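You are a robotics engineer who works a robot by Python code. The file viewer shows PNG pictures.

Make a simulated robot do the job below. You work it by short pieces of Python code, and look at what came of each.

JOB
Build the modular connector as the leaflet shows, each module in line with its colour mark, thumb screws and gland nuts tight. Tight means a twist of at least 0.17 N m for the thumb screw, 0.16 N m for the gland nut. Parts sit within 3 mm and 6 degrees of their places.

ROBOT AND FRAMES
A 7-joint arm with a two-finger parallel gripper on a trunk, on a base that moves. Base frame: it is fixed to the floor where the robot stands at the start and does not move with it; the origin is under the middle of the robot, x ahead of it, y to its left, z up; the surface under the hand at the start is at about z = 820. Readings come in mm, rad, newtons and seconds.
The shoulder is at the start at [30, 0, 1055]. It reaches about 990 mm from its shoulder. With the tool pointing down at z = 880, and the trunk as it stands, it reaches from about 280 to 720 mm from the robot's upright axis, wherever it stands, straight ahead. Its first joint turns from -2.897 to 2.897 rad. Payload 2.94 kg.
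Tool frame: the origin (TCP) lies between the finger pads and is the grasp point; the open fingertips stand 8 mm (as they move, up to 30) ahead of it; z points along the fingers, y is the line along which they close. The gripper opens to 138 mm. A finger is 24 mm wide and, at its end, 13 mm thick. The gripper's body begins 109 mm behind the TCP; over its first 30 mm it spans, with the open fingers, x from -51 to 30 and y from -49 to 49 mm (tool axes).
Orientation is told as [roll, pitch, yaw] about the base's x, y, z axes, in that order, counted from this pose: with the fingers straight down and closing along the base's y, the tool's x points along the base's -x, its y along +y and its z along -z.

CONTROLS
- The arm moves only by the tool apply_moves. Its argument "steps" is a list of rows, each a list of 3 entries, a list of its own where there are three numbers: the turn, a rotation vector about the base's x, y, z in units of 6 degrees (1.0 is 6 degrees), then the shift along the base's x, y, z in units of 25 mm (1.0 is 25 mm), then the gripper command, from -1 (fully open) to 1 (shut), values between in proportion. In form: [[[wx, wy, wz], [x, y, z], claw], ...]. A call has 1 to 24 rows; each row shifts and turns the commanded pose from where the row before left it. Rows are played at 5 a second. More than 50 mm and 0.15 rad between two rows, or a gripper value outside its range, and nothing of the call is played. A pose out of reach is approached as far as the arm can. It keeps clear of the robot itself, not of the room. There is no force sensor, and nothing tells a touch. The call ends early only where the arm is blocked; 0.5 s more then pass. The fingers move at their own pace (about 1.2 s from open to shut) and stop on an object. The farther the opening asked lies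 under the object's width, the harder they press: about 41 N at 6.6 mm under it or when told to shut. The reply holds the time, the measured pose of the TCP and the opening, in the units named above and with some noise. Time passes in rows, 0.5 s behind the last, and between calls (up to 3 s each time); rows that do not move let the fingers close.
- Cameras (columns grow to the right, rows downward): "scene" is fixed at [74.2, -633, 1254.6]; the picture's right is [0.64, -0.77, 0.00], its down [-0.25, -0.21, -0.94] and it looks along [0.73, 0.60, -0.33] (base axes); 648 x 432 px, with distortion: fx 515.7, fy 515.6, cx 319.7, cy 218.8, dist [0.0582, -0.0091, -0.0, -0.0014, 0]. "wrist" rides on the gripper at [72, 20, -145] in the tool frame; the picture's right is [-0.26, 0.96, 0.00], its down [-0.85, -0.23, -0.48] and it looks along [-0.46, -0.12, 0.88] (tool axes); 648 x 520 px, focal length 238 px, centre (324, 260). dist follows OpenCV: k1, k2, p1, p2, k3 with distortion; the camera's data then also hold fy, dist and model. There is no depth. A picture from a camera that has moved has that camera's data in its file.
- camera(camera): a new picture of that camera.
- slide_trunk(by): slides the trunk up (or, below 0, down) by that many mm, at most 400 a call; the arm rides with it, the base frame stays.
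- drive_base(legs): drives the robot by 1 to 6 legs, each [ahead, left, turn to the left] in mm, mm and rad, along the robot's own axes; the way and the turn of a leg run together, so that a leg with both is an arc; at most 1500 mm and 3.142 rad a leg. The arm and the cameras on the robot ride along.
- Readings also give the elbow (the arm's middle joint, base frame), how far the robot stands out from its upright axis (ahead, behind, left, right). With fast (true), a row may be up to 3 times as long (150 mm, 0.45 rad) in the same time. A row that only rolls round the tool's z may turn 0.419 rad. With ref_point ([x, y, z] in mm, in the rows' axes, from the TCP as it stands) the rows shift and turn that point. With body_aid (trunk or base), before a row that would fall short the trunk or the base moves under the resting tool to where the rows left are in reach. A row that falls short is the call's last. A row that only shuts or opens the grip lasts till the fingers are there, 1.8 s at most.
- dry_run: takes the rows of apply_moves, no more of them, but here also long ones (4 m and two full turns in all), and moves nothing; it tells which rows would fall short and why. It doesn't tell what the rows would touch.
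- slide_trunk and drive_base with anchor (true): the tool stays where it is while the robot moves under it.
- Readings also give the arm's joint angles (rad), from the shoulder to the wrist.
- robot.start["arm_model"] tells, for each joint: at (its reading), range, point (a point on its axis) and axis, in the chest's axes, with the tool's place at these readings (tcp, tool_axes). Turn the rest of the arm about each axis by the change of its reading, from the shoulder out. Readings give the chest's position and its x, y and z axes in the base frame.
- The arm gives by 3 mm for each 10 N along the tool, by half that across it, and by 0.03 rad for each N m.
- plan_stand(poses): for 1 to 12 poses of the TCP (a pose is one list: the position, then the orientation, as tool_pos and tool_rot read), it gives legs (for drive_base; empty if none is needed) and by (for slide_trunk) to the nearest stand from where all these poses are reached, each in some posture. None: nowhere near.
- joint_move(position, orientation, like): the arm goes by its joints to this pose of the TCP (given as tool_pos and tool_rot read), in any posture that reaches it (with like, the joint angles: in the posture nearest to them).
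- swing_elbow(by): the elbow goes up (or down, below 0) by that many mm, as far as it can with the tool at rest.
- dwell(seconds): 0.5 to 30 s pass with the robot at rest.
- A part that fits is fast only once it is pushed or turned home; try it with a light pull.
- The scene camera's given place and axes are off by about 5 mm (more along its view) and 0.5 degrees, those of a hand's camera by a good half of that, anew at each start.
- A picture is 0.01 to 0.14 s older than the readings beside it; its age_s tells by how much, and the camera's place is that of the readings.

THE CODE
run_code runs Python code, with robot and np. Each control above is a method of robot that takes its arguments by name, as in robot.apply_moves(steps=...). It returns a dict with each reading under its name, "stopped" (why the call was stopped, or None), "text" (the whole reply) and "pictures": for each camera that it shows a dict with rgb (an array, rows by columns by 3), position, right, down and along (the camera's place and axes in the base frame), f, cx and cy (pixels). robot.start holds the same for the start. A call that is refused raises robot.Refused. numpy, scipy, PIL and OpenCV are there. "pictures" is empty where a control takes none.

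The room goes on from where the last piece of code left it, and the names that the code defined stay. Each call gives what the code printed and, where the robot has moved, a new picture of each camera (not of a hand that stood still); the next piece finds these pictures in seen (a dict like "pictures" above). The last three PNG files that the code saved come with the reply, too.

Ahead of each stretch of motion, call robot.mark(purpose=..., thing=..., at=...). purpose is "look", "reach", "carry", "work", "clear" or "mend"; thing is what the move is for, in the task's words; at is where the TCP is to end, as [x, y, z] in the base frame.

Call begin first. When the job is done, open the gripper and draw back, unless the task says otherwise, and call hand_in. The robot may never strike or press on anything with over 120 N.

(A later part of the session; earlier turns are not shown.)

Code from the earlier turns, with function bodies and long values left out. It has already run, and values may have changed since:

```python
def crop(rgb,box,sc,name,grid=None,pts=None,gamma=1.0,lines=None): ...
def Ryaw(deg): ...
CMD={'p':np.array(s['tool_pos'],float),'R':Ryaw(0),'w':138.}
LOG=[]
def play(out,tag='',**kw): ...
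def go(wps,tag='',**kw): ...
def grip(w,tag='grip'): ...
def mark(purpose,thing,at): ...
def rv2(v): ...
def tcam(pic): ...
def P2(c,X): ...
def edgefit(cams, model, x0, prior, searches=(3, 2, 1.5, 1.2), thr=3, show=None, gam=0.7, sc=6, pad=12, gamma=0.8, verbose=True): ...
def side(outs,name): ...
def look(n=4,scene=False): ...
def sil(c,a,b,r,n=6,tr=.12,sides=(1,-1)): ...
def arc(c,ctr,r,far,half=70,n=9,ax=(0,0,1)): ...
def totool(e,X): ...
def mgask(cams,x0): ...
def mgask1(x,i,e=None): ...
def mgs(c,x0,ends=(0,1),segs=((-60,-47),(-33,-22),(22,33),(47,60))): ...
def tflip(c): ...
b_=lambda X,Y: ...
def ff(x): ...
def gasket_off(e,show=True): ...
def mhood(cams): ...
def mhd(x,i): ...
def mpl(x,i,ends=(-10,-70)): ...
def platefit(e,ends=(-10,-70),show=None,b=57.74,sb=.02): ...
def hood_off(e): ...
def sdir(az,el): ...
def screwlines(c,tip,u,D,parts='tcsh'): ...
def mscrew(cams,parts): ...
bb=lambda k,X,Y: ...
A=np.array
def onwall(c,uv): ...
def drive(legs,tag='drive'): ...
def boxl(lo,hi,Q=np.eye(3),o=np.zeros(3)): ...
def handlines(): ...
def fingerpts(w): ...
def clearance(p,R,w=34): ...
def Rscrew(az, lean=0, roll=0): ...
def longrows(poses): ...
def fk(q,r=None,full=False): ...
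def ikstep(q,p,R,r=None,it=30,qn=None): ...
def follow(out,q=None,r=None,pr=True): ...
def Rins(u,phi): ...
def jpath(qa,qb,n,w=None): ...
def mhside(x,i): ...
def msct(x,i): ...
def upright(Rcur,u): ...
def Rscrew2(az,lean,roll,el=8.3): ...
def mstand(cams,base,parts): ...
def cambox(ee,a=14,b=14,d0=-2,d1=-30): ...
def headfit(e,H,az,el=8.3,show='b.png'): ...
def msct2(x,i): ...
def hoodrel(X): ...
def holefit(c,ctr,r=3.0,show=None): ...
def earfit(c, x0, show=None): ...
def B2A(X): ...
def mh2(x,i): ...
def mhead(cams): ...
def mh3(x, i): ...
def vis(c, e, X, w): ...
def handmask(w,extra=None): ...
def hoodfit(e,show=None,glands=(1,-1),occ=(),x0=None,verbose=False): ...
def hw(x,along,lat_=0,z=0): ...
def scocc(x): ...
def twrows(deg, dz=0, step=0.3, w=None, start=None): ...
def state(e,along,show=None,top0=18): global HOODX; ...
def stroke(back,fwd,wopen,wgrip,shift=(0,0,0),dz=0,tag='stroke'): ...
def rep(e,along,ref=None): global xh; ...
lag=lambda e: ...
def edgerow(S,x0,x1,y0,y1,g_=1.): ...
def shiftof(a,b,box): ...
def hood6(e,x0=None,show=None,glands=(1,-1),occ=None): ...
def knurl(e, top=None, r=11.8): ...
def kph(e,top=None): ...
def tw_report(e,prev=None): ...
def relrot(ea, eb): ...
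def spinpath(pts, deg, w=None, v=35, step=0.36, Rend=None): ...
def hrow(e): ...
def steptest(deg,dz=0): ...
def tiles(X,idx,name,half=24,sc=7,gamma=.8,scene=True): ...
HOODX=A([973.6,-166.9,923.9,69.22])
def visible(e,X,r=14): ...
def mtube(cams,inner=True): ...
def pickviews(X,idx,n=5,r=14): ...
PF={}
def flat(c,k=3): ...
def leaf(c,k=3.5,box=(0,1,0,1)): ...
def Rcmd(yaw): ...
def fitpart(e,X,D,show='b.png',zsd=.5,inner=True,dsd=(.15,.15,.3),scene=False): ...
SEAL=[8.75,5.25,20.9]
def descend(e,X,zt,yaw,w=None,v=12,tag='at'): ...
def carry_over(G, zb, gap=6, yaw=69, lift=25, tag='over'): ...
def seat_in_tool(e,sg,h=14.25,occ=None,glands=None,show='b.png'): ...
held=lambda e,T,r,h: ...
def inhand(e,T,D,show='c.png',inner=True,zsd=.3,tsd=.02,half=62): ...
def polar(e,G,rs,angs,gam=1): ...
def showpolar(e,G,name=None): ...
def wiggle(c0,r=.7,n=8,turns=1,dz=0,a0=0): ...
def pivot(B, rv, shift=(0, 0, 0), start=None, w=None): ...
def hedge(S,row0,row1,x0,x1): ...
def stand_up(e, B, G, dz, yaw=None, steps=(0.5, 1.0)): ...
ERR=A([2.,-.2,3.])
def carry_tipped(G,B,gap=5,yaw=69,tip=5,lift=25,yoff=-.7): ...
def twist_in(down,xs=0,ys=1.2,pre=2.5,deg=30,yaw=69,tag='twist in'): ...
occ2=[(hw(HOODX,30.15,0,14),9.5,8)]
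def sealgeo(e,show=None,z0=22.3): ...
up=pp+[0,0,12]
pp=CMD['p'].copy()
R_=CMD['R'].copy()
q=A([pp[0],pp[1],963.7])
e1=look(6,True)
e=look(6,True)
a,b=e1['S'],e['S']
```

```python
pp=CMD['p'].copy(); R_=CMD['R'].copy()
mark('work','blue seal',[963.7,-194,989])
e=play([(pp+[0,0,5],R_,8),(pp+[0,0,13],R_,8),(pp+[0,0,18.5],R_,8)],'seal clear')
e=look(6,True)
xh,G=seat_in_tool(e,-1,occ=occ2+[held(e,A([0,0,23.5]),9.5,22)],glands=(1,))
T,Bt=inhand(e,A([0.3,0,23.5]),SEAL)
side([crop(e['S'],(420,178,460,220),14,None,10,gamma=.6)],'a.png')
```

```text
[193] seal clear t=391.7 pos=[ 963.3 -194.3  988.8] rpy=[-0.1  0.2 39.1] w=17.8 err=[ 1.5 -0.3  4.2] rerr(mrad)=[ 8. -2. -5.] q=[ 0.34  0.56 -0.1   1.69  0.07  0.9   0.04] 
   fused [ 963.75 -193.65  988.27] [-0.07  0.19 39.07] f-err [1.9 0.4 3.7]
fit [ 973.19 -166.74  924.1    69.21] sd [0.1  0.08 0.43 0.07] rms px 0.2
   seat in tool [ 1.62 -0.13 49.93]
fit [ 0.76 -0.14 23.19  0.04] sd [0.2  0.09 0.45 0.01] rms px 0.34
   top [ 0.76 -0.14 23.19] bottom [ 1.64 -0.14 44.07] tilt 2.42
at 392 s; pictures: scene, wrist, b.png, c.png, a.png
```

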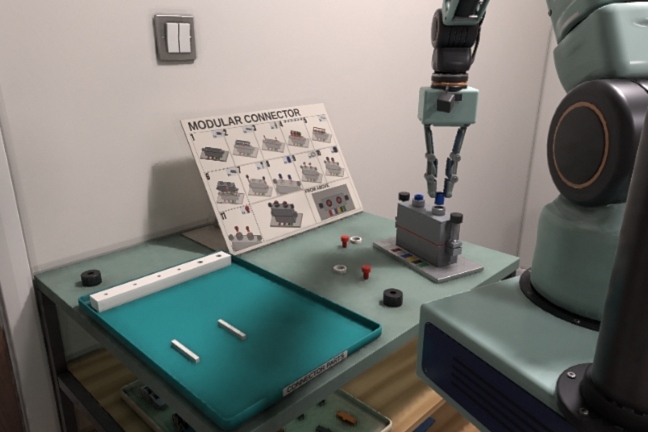

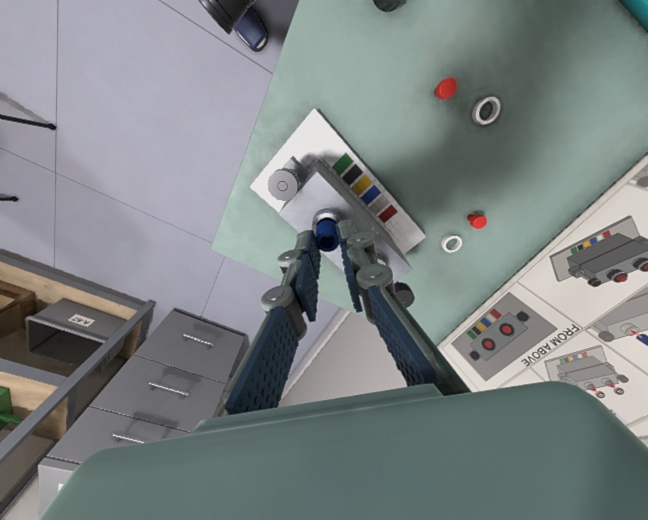

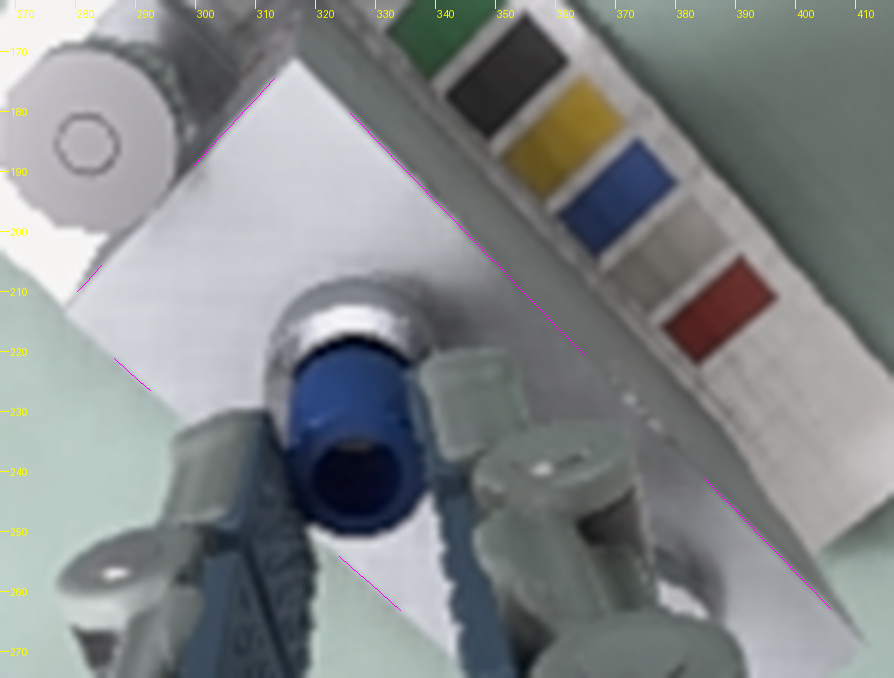

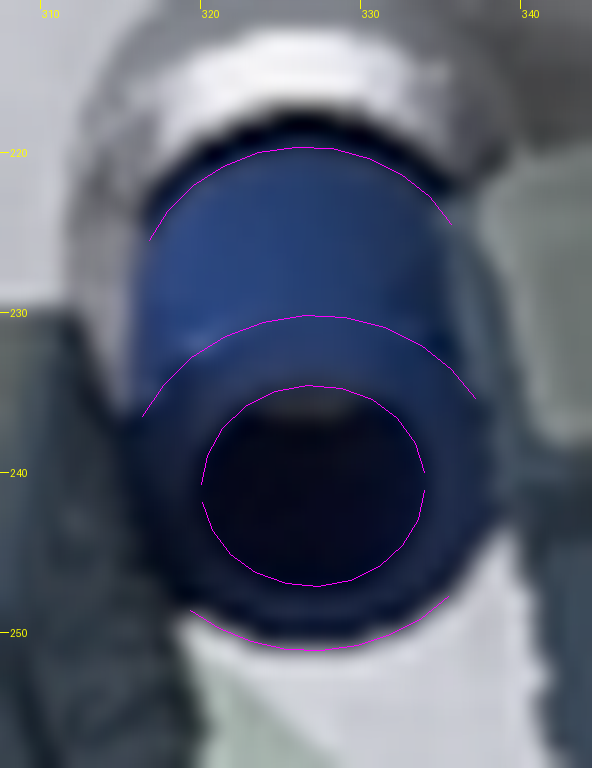

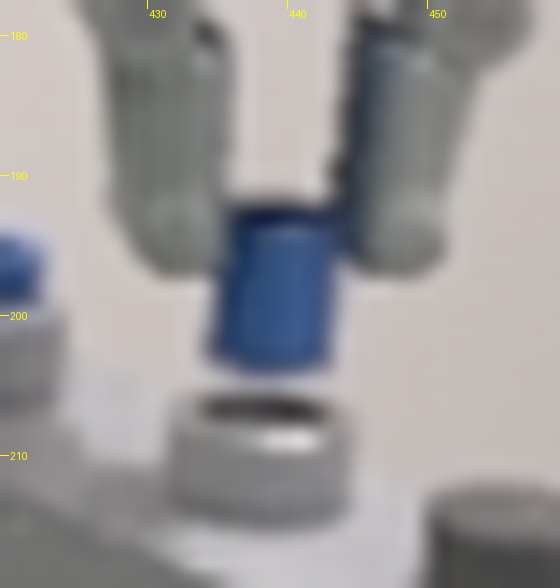

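```python
pp=CMD['p'].copy(); R_=CMD['R'].copy()
mark('work','blue seal',[963.7,-194,968])
e=play([(pp+[0,0,-3.5],R_,8),(pp+[0,0,-6.5],R_,8),(pp+[0,0,-9.5],R_,8)],'seal enter')
e=look(4,True)
```

```text
[194] seal enter t=392.6 pos=[ 962.9 -193.6  979.6] rpy=[-0.2  0.1 39.1] w=17.8 err=[1.1 0.4 4.5] rerr(mrad)=[ 8. -5. -5.] q=[ 0.34  0.57 -0.1   1.7   0.07  0.88  0.04] 
   fused [ 963.21 -193.19  978.41] [-0.1   0.14 39.04] f-err [1.4 0.9 3.3]
at 393 s; pictures: scene, wrist
```

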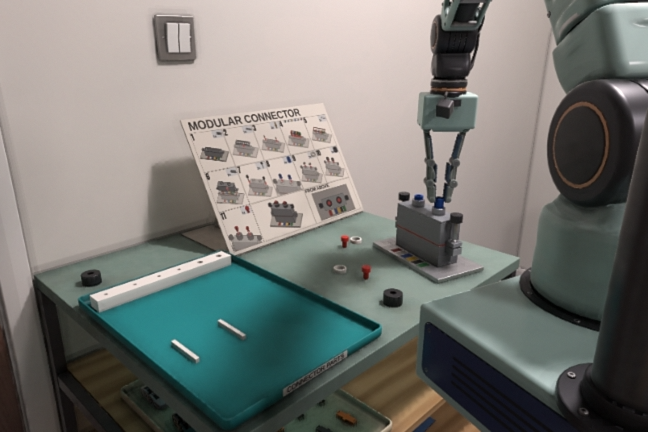

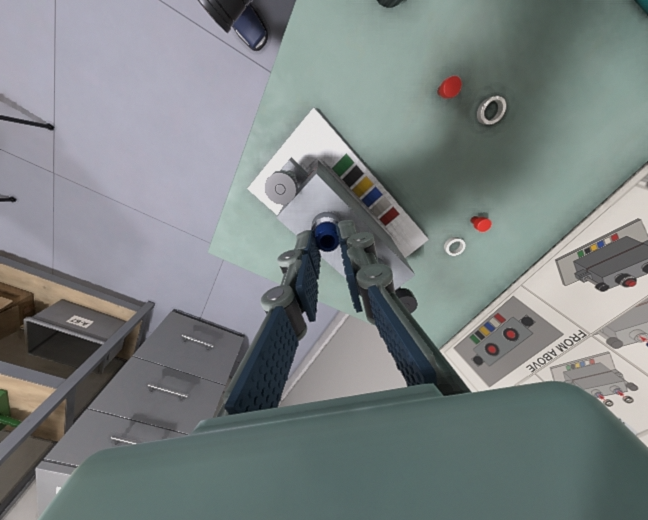

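```python
pp=CMD['p'].copy(); R_=CMD['R'].copy(); print(pp)
zn=968.2-3.9
o=[(A([pp[0],pp[1],z]),R_,8) for z in(pp[2]-5,zn+1,zn-4,zn-8.5)]
e=play(o,'seal press 4'); e1=look(6,True)
mark('work','blue seal',[963.7,-194,970])
e=play([(A([pp[0],pp[1],z]),R_,8) for z in(zn-3,zn+.8,zn+2.2)],'seal pull 4'); e=look(6,True)
a,b=e1['S'],e['S']
print('body',shiftof(a,b,(415,95,480,142)),'seal',shiftof(a,b,(436,199,442,206)),'vs free',shiftof(LOG[190]['S'],b,(436,199,441,206)),shiftof(LOG[190]['S'],a,(436,199,441,206)),'gland',shiftof(a,b,(432,209,446,219)))
print('in hand',shiftof(LOG[194]['W'],e1['W'],(319,234,336,253)),shiftof(e1['W'],e['W'],(319,234,336,253)))
side([crop(x,(420,183,460,220),14,None,10,gamma=.6) for x in(LOG[190]['S'],a,b)],'a.png')
```

```text
[ 961.81 -194.04  975.1 ]
[195] seal press 4 t=393.6 pos=[ 962.7 -194.   967.7] rpy=[ 0.1 -0.1 39.1] w=17.8 err=[ 0.9  0.  11.9] rerr(mrad)=[13. -5. -4.] q=[ 0.35  0.59 -0.09  1.71  0.07  0.85  0.03] 
   fused [ 963.13 -194.    967.37] [ 0.09 -0.1  39.1 ] f-err [ 1.3  0.  11.6]
[196] seal pull 4 t=394.6 pos=[ 963.  -194.4  971.3] rpy=[-0.1  0.1 39. ] w=17.8 err=[ 1.2 -0.4  4.8] rerr(mrad)=[10. -5. -6.] q=[ 0.35  0.58 -0.1   1.71  0.07  0.86  0.04] 
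   fused [ 963.72 -193.14  970.65] [-0.05  0.06 39.  ] f-err [1.9 0.9 4.2]
body [-0.21 -1.63] seal [ 0.07 -1.29] vs free [ 0.11 -1.24] [0.02 0.02] gland [ 0.01 -0.03]
in hand [0.18 0.28] [-0.23 -0.18]
at 395 s; pictures: scene, wrist, a.png
```

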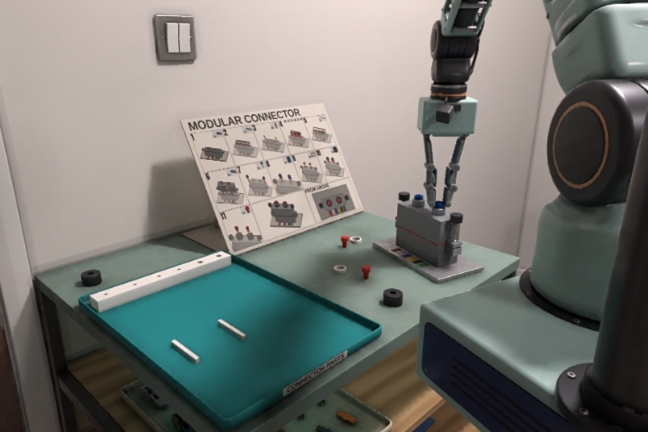

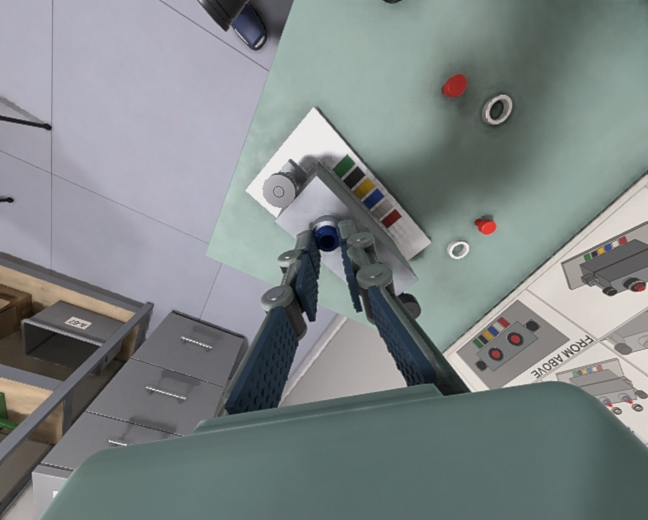

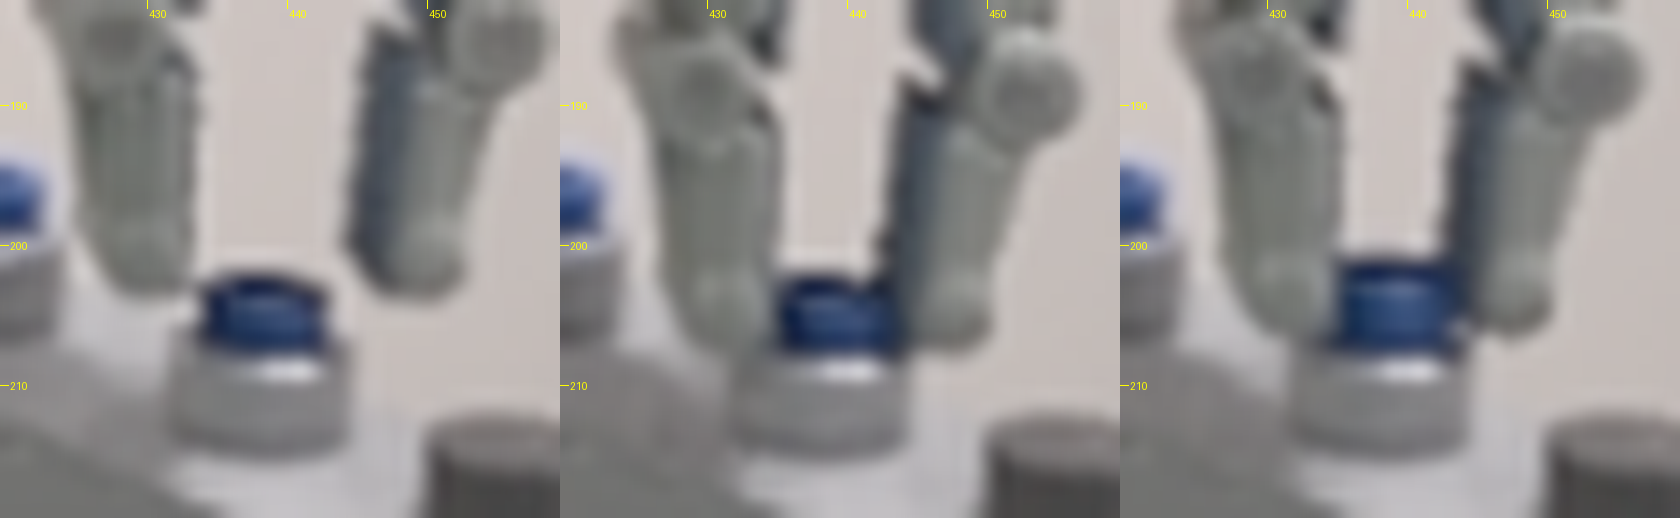

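```python
ks=[169,170,171,176,190]
side([crop(LOG[k]['S'],(406,186,432,212),13,None,10,gamma=.6) for k in ks],'a.png')
def prof(S,u0,u1,v0,v1):
    a=S['rgb'].astype(float)[v0:v1,u0:u1].mean(1); return a
for k in ks:
    a=prof(LOG[k]['S'],417,420,189,199); r=a[:,0]; bg=r[:2].mean(); lo=r[6:9].mean()
    print(k,r.round(0),'edge at',(189+np.clip((r[:7]-lo)/(bg-lo),-1,1.2).sum()).round(2))
for k in (184,186,190,195):
    a=prof(LOG[k]['S'],437,440,197,207); r=a[:,0]; bg=r[:2].mean(); lo=r[6:9].mean()
    print(k,r.round(0),'edge at',(197+np.clip((r[:7]-lo)/(bg-lo),-1,1.2).sum()).round(2))
S=LOG[190]['S']
for sg in(1,-1):
    g=hw(HOODX,sg*30.15,0,0); print(sg,P2(S,arc(S,g+[0,0,21],7.8,True,1,1)),P2(S,arc(S,g,12.8,False,1,1)))
    def m(x,i): 
        b=g+A([0,0,x[0]])+S['right']*x[2]
        return [arc(S,b+[0,0,x[1]],7.9,True,45,7),arc(S,b,12.8,False,55,9)]+sil(S,b+[0,0,2],b+[0,0,12],12.8,4)
    edgefit([S],m,[0,21,0],[4,3,4],searches=(2.5,1.5,1.2),show='b.png' if sg>0 else 'c.png',sc=10,pad=5)
```

```text
169 [181. 181. 181. 183. 180.  89.  18.  23.  16.  11.] edge at 194.43
170 [181. 181. 181. 183. 180.  96.  23.  21.  15.  11.] edge at 194.49
171 [182. 181. 181. 184. 180.  95.  23.  25.  15.  10.] edge at 194.47
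176 [182. 182. 181. 182. 175. 109.  34.  42.  20.  10.] edge at 194.48
190 [181. 181. 181. 181. 175. 109.  31.  29.  14.   7.] edge at 194.54
184 [175. 174. 174. 177. 174.  74.   8.  22.  15.  10.] edge at 202.34
186 [173. 174. 174. 177. 174.  72.   5.  21.  13.   8.] edge at 202.34
190 [174. 174. 173. 177. 173.  73.   9.  25.  18.  12.] edge at 202.31
195 [174. 174. 174. 177. 174.  73.   8.  23.  17.  12.] edge at 202.33
1 [[418.28 194.71]] [[417.34 207.56]]
fit [ 0.76 21.17  0.03] sd [0.23 0.35 0.23] rms px 0.11
-1 [[438.57 202.61]] [[437.38 216.17]]
fit [ 1.16 21.23 -0.1 ] sd [0.21 0.32 0.23] rms px 0.1
at 395 s; pictures: a.png, b.png, c.png
```

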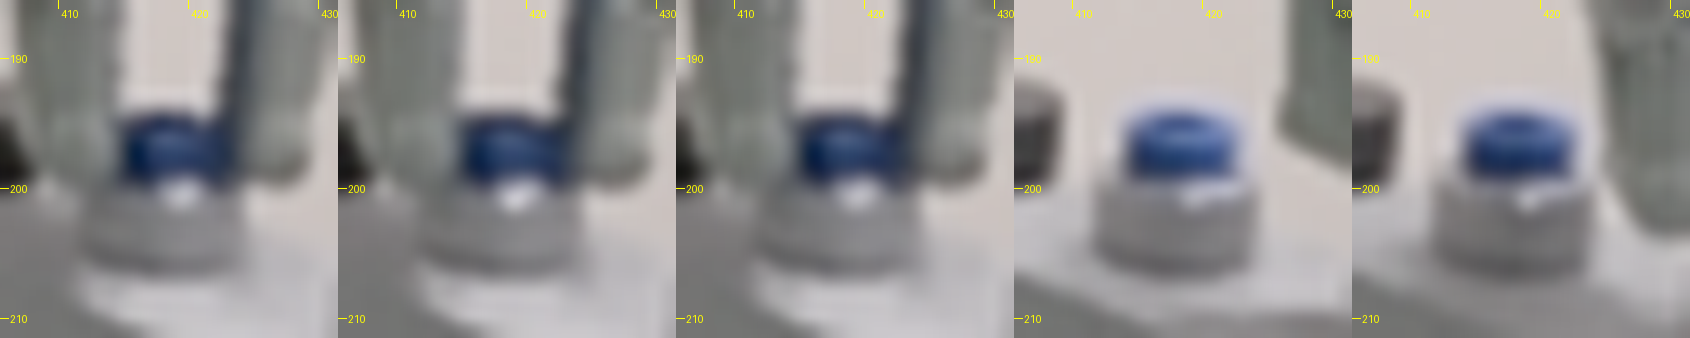

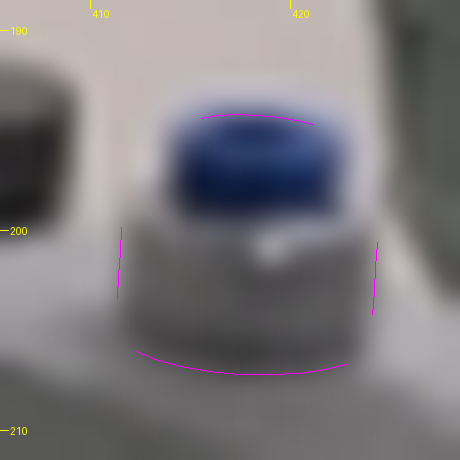

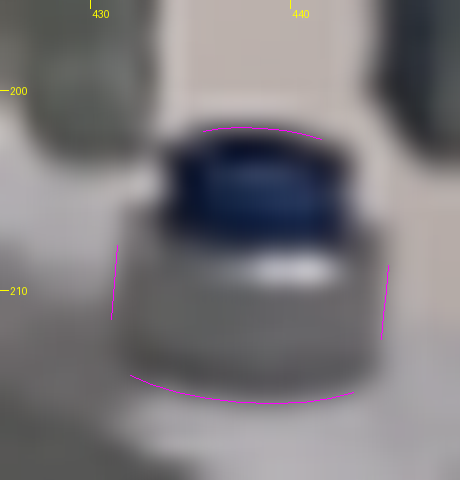

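```python
pp=CMD['p'].copy(); R_=CMD['R'].copy(); zn=968.0-4.0
mark('work','blue seal',[963.5,-194,967.2])
o=[(A([pp[0],pp[1],z]),R_,8) for z in(zn-2,zn-8,zn-13,zn-16)]
e=play(o,'seal press 5'); e1=look(6,True)
mark('work','blue seal',[963.7,-194,969.5])
zn=e1['fp'][2]+.5-4.0
e=play([(A([pp[0],pp[1],z]),R_,8) for z in(zn-9,zn-3,zn+.6,zn+2.0)],'seal pull 5'); e=look(6,True)
a,b=e1['S'],e['S']
print('body',shiftof(a,b,(415,95,480,142)),'seal',shiftof(a,b,(436,199,442,206)),'vs free',shiftof(LOG[190]['S'],b,(436,199,441,206)),shiftof(LOG[190]['S'],a,(436,199,441,206)),'gland',shiftof(a,b,(432,209,446,219)))
print('in hand',shiftof(LOG[196]['W'],e1['W'],(319,234,336,253)),shiftof(e1['W'],e['W'],(319,234,336,253)))
side([crop(x,(420,183,460,220),14,None,10,gamma=.6) for x in(LOG[190]['S'],a,b)],'a.png')
```

```text
[197] seal press 5 t=395.7 pos=[ 964.2 -195.1  966.9] rpy=[ 0.1 -0.2 39.1] w=17.8 err=[ 2.4 -1.1 18.9] rerr(mrad)=[14. -6. -4.] q=[ 0.35  0.59 -0.1   1.7   0.07  0.85  0.03] 
   fused [ 964.78 -194.73  966.4 ] [ 0.07 -0.18 39.13] f-err [ 3.  -0.7 18.4]
[198] seal pull 5 t=396.8 pos=[ 964.1 -194.1  969.5] rpy=[ 0.   0.2 39. ] w=17.5 err=[ 2.3 -0.1  4.6] rerr(mrad)=[10. -2. -7.] q=[ 0.35  0.58 -0.1   1.71  0.07  0.85  0.04] 
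   fused [ 963.55 -193.82  968.66] [-0.04  0.17 38.95] f-err [1.7 0.2 3.8]
body [-0.23 -0.79] seal [-0.01 -0.47] vs free [ 0.13 -0.33] [0.14 0.06] gland [-0.03 -0.01]
in hand [0.01 0.54] [ 0.05 -0.17]
at 397 s; pictures: scene, wrist, a.png
```

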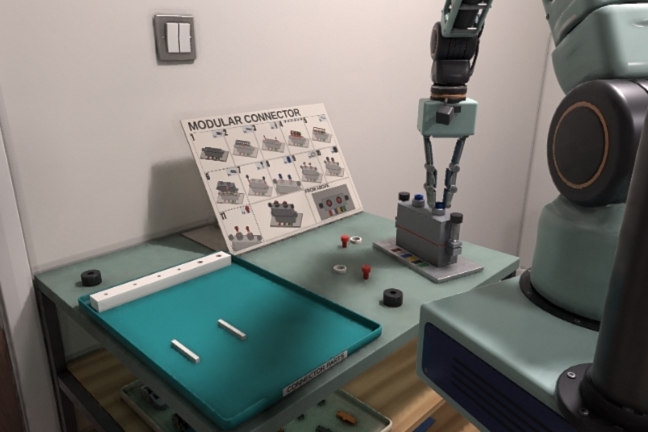

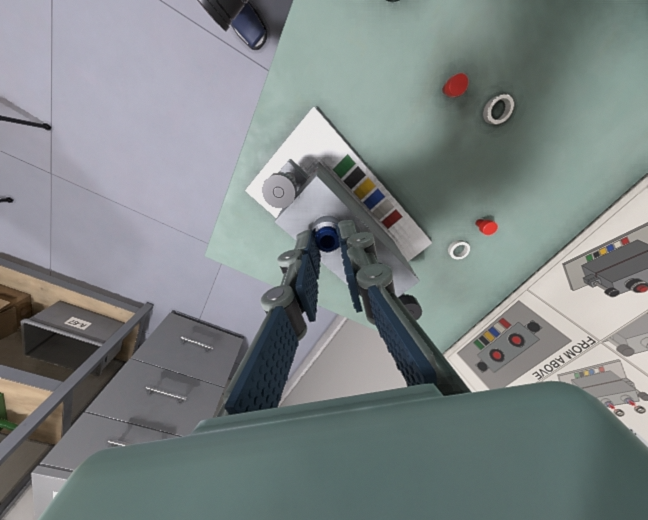

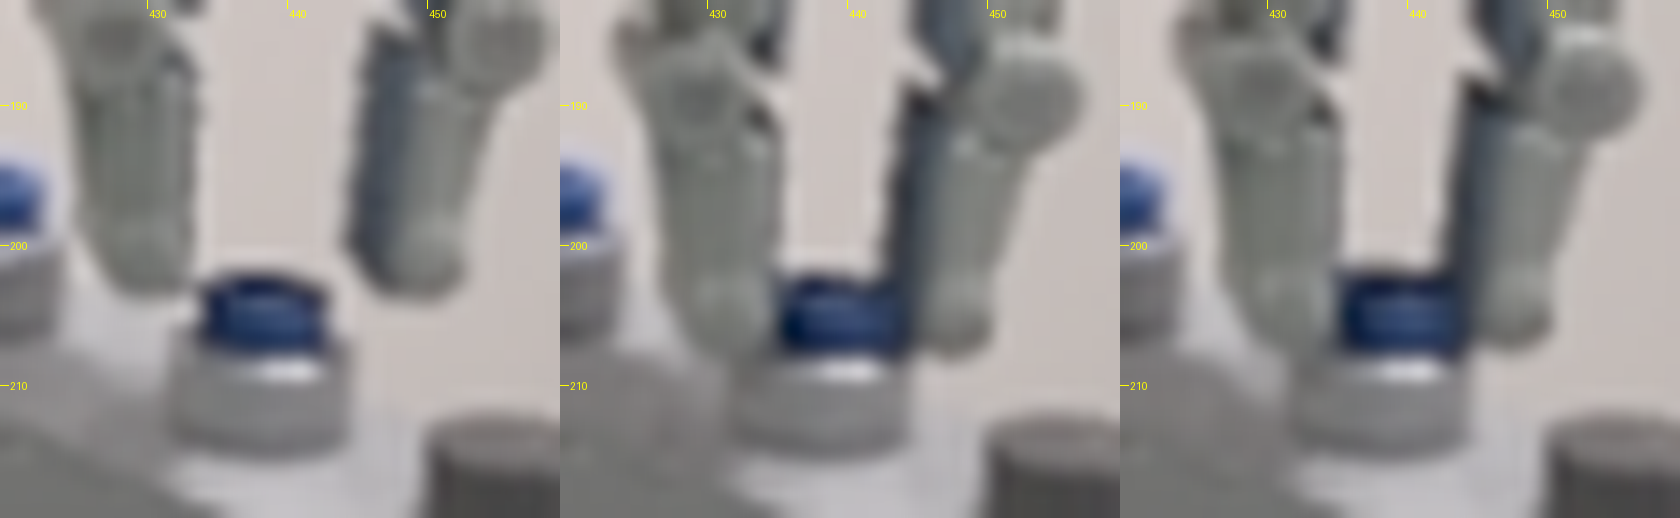

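```python
for nm,X in(('ring2',[952.3,-7.7,827]),('ring1',[809.4,-73.4,827])):
    ks=pickviews(A(X),range(110,len(LOG)),6); print(nm,ks,[np.linalg.norm(LOG[k]['c']['position']-X).round() for k in ks])
    cams=[LOG[k]['c'] for k in ks]
    x=edgefit(cams,mtube(cams),np.r_[X,12.5,9.1,6.5],[3,3,3,1,1,2],show='a.png' if nm=='ring2' else 'b.png',sc=5,pad=6); PF[nm]=x
for yaw in(39,20): print(clearance(A([952.3,-7.7,850.]),Ryaw(yaw),34))
```

```text
ring2 [143, 142, 138, 141, 171, 114] [np.float64(274.0), np.float64(276.0), np.float64(295.0), np.float64(299.0), np.float64(327.0), np.float64(334.0)]
fit [952.42  -7.72 827.38  12.55   8.9    7.12] sd [0.04 0.06 0.16 0.04 0.05 0.34] rms px 0.49
ring1 [175, 168, 131, 177, 143, 167] [np.float64(273.0), np.float64(314.0), np.float64(324.0), np.float64(331.0), np.float64(333.0), np.float64(338.0)]
fit [809.24 -73.2  827.5   12.48   9.11   7.22] sd [0.04 0.04 0.06 0.04 0.04 0.16] rms px 0.43
[255. 999.  81.  -0.]
[259. 999.  78.  -0.]
at 397 s; pictures: a.png, b.png
```

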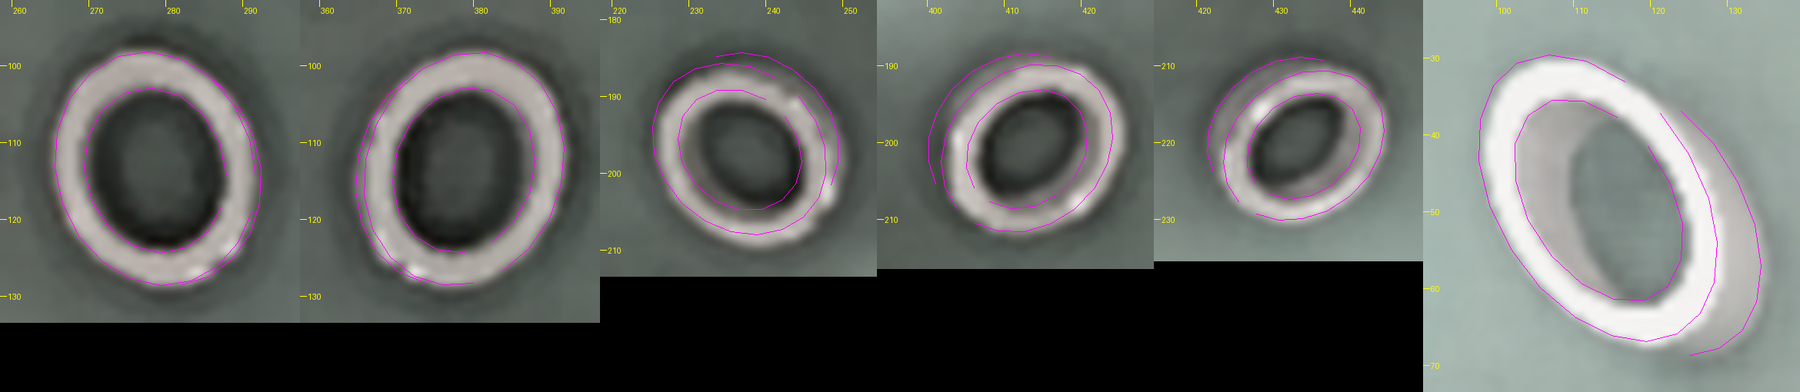

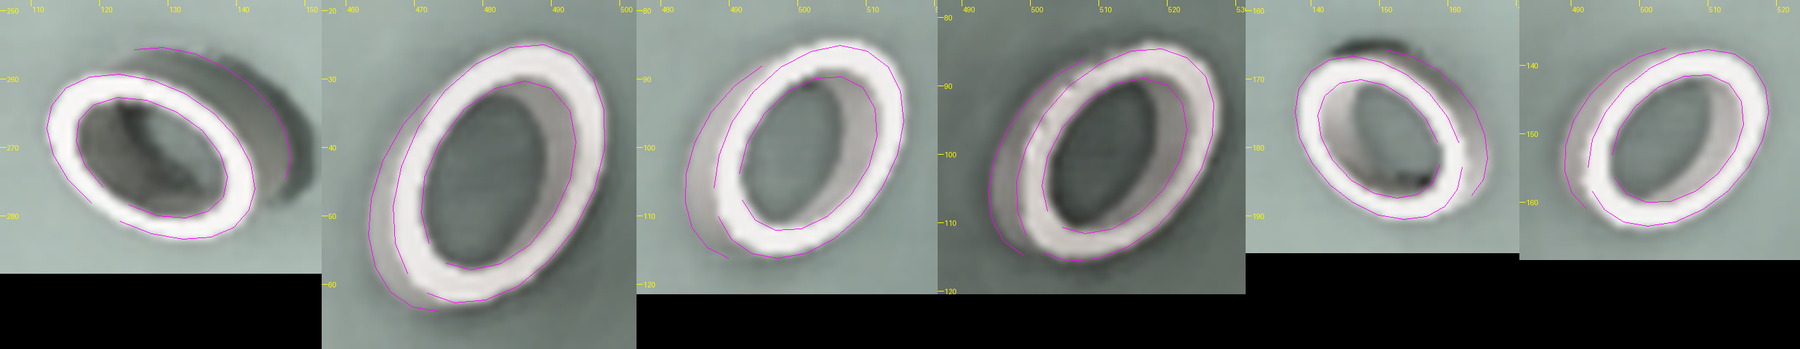

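```python
RING=[12.5,9.05,7.1]
pp=CMD['p'].copy(); R_=CMD['R'].copy()
mark('clear','blue seal',[963.5,-194,990])
q=pp+[0,0,-3]
play([(q,R_,8),(q,R_,26)],'rel seal')
X=PF['ring2'][:3]; tgt=A([X[0],X[1],872])-ERR
mark('reach','white ring',tgt+ERR)
e=go([(q+[0,2,24],None,26,22),([960,-110,990],None,28),([tgt[0]+1,tgt[1]-25,955],None,32),(tgt+[0,0,25],Rcmd(39),34),(tgt,None,34,22)],'above ring2')
e=look(4,True); x=fitpart(e,X,RING); print(totool(e,x[:3]))
```

```text
[199] rel seal t=397.5 pos=[ 964.3 -191.8  968.1] rpy=[-0.1  0.2 39. ] w=25.3 err=[2.5 2.2 6.2] rerr(mrad)=[ 8. -3. -7.] q=[ 0.34  0.59 -0.1   1.71  0.07  0.85  0.04] 
[200] above ring2 t=399.9 pos=[951.4  -8.6 871.9] rpy=[ 0.1 -0.2 39. ] w=34.0 err=[ 1.  -1.1  2.9] rerr(mrad)=[ 6.  2. -4.] q=[ 0.16  1.08 -0.07  1.06  0.08  1.    0.27] 
   fused [952.39  -7.98 872.14] [ 0.14 -0.18 39.04] f-err [ 2.  -0.5  3.1]
fit [952.11  -7.34 827.49  12.62   9.16   1.55] sd [0.2  0.12 0.51 0.08 0.08 0.67] rms px 0.32
[-0.05  0.57 44.65]
at 400 s; pictures: scene, wrist, b.png
```

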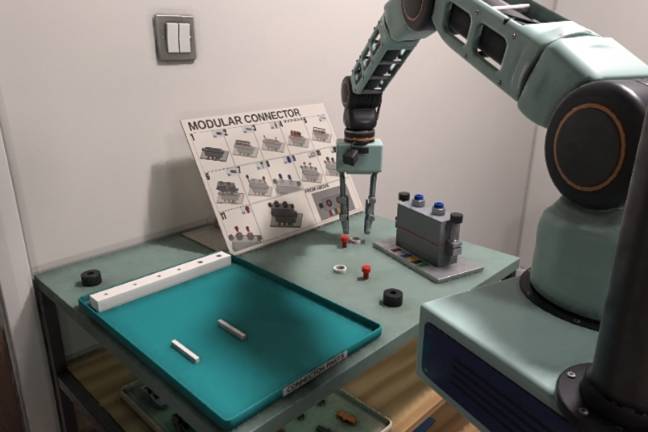

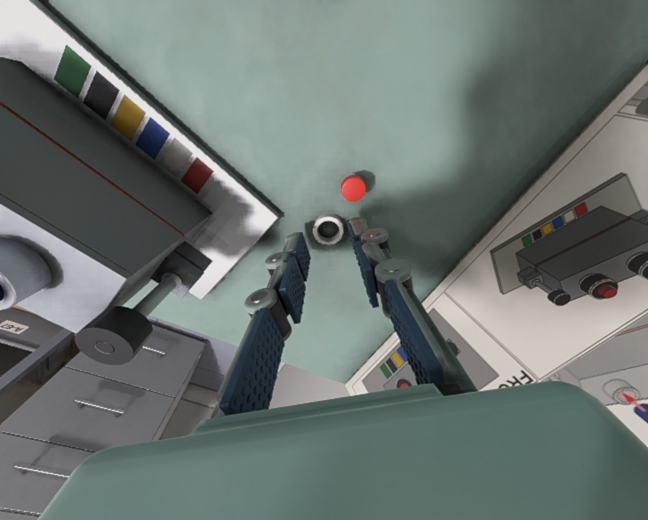

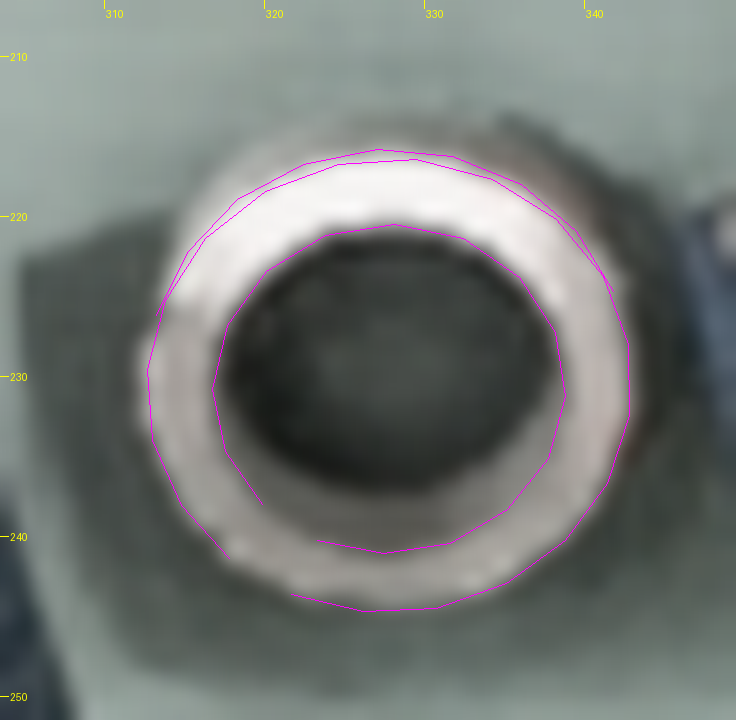

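```python
X=x[:3].copy(); mark('reach','white ring',X+[0,0,22.3])
e=descend(e,X,22.3,39,w=32)
e=look(4,True); x=fitpart(e,X,[12.5,9.1,7.1],dsd=(.15,.15,.02)); print(totool(e,x[:3]))
u=P2(e['S'],A([X]))[0]; side([crop(e['S'],(u[0]-25,u[1]-25,u[0]+25,u[1]+15),14,None,10,gamma=.6)],'a.png')
```

```text
[201] at t=400.9 pos=[951.6  -7.5 849.4] rpy=[ 0.2 -0.2 38.7] w=31.9 err=[ 1.5 -0.6  2.7] rerr(mrad)=[12.  1. -8.] q=[ 0.16  1.12 -0.07  1.05  0.08  0.97  0.27] 
   fused [951.86  -7.84 848.74] [ 0.2  -0.25 38.74] f-err [ 1.7 -1.   2.1]
fit [951.92  -8.34 827.55  12.54   9.14   7.1 ] sd [0.21 0.12 0.48 0.07 0.08 0.02] rms px 0.33
[ 0.36 -0.5  21.18]
at 401 s; pictures: scene, wrist, b.png, a.png
```

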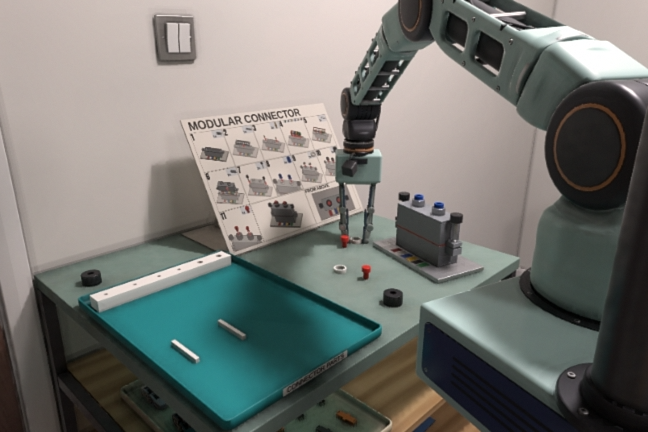

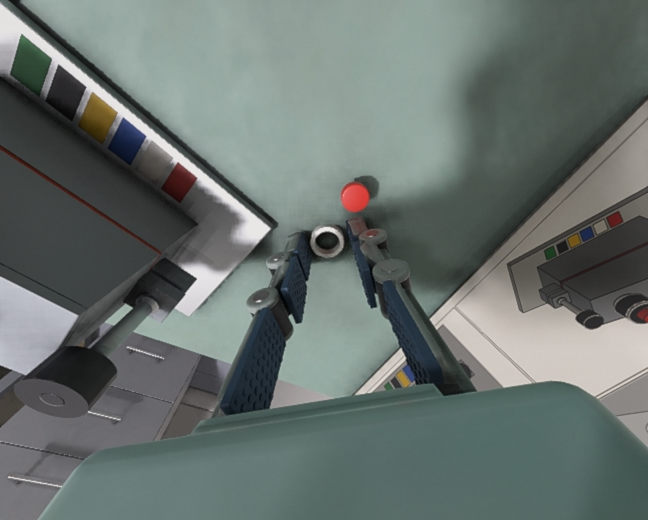

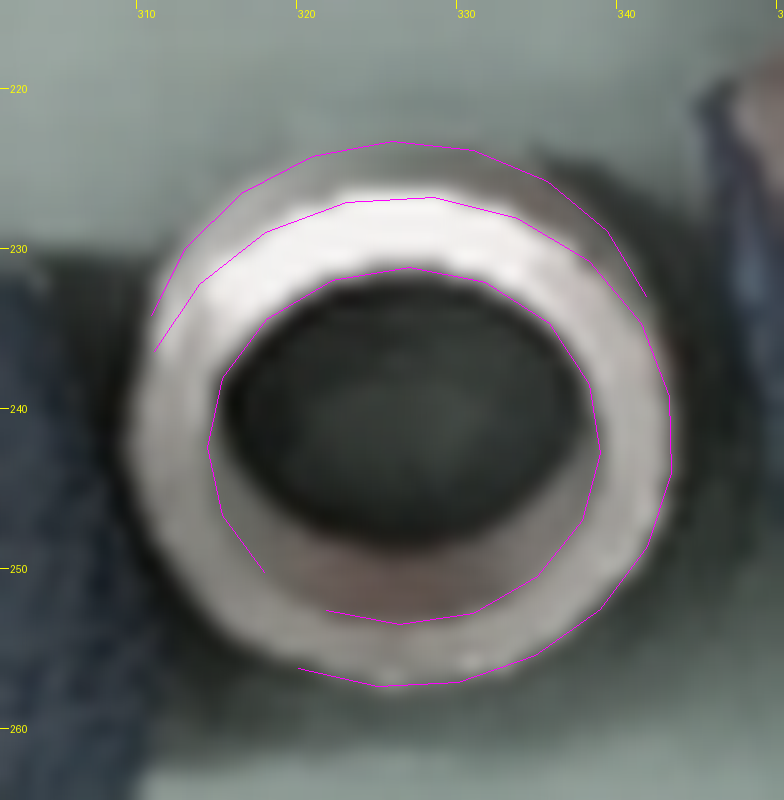

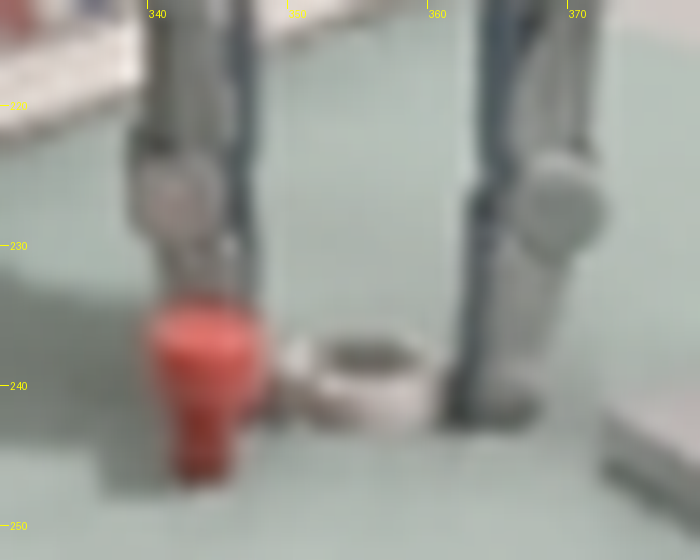

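```python
e=grip(18.5,'grip ring2'); e=look(4,True)
def ringin(e,T,show='b.png',zsd=.3):
    ct=tcam(e['W'])
    def m(x,i):
        t=A(x[:3]); u=A([x[3],0,1.]);u/=np.linalg.norm(u); b=t+u*7.1
        return [arc(ct,t,12.52,True,45,9,ax=u),arc(ct,t,12.52,False,55,11,ax=u),arc(ct,t,9.12,True,85,11,ax=u),arc(ct,t,9.12,False,85,11,ax=u),arc(ct,b,9.12,True,45,9,ax=u)]
    x=edgefit([ct],m,np.r_[T,0],[1.5,.7,zsd,.02],show=show,sc=8,searches=(2,1.5,1.2),pad=8)
    u=A([x[3],0,1.]);u/=np.linalg.norm(u); print('   top',x[:3].round(2),'bottom',(x[:3]+u*7.1).round(2),'tilt',np.degrees(x[3]).round(2)); return x[:3],x[:3]+u*7.1
T,Bt=ringin(e,[.36,0,21.2])
```

```text
[202] grip ring2 t=401.8 pos=[952.6  -8.5 849.4] rpy=[ 0.2 -0.3 38.7] w=24.3 err=[ 2.5 -1.6  2.7] rerr(mrad)=[13. -1. -8.] q=[ 0.16  1.12 -0.07  1.05  0.08  0.97  0.27] 
   fused [952.45  -8.28 849.7 ] [ 0.19 -0.32 38.79] f-err [ 2.3 -1.4  3. ]
fit [ 0.6   0.1  21.18  0.03] sd [0.14 0.08 0.29 0.01] rms px 0.32
   top [ 0.6   0.1  21.18] bottom [ 0.78  0.1  28.28] tilt 1.45
at 402 s; pictures: scene, wrist, b.png
```

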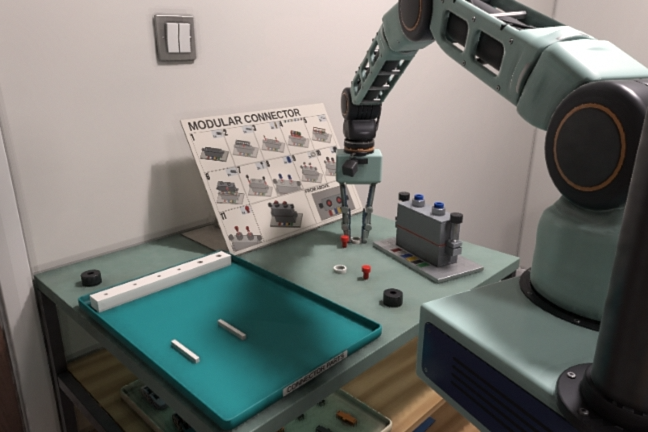

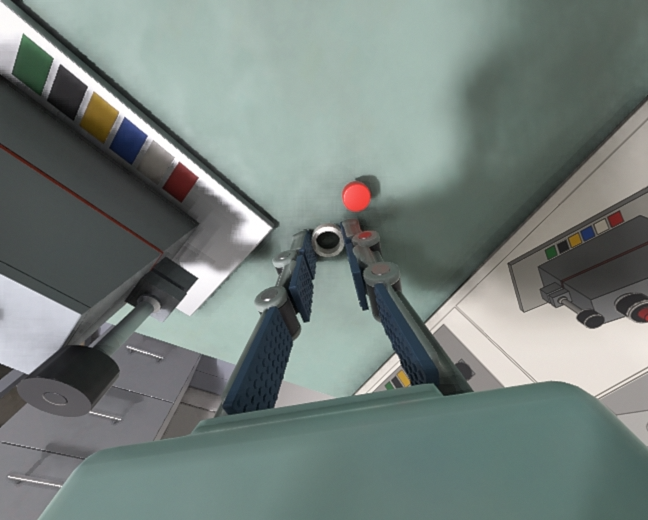

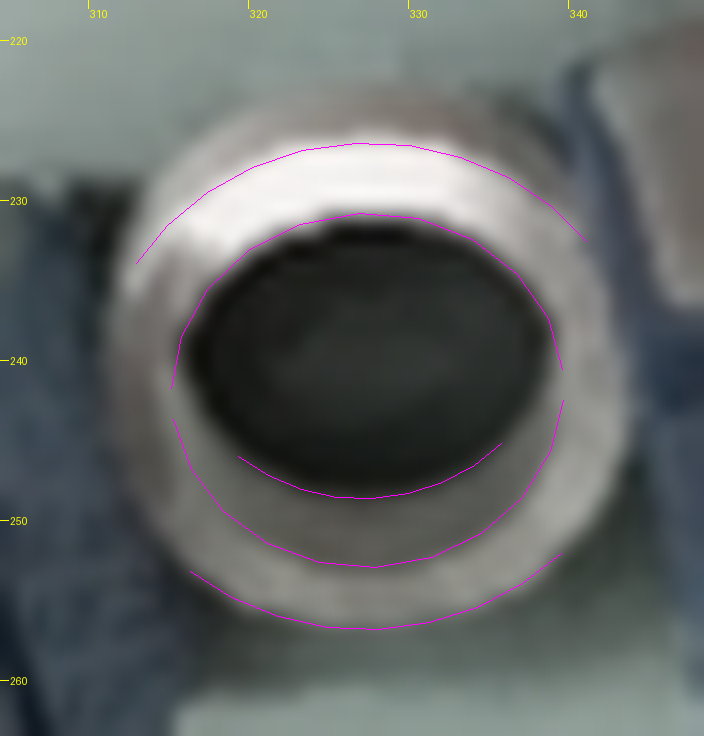

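```python
def tipped_pose(G,B,gap,yaw,tip,yoff):
    Rt=Rcmd(yaw)@rv2([np.radians(tip),0,0]); Rtrue=Ryaw(yaw)@rv2([np.radians(tip),0,0])
    return A(G)+[0,0,gap]+Ryaw(yaw)@A([0,yoff,0])-Rtrue@A(B)-ERR,Rt
Bring=A([.6,.05,28.3]); S2=A([984.5,-138.3,945.1])
pd,Rt=tipped_pose(S2,Bring,5,39,4,.7); pp=CMD['p'].copy()
mark('carry','white ring',pd+ERR)
e=go([(pp+[0,0,25],None,None,22),(pp+[3,-10,105],None,None),([966,-70,992],Rt,None),(pd+[-1,4,7],None,None,30),(pd,None,None,10)],'ring over G2')
e=look(6,True); T,Bt=ringin(e,T)
xh,G=seat_in_tool(e,1,h=21.2,occ=[held(e,T,13,8),(hw(HOODX,-30.15,0,14),9.5,8),(hw(HOODX,30.15,0,14),9.5,8)],glands=(-1,),show='c.png')
side([crop(e['S'],(398,175,440,212),16,None,10,gamma=.6)],'a.png')
```

```text
[203] ring over G2 t=404.1 pos=[ 982.8 -135.   978.7] rpy=[-4.  -0.2 38.8] w=24.3 err=[1.5 0.7 3.4] rerr(mrad)=[ 6.  1. -8.] q=[ 0.25  0.71 -0.13  1.46  0.02  0.99  0.15] 
   fused [ 983.02 -134.85  978.27] [-3.87 -0.17 38.86] f-err [1.7 0.8 2.9]
fit [ 0.38  0.16 21.47  0.01] sd [0.2  0.1  0.46 0.01] rms px 0.49
   top [ 0.38  0.16 21.47] bottom [ 0.44  0.16 28.57] tilt 0.48
fit [ 972.98 -165.94  923.63   69.34] sd [0.05 0.07 0.21 0.07] rms px 0.19
   seat in tool [ 1.44 -0.36 33.54]
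at 404 s; pictures: scene, wrist, b.png, c.png, a.png
```

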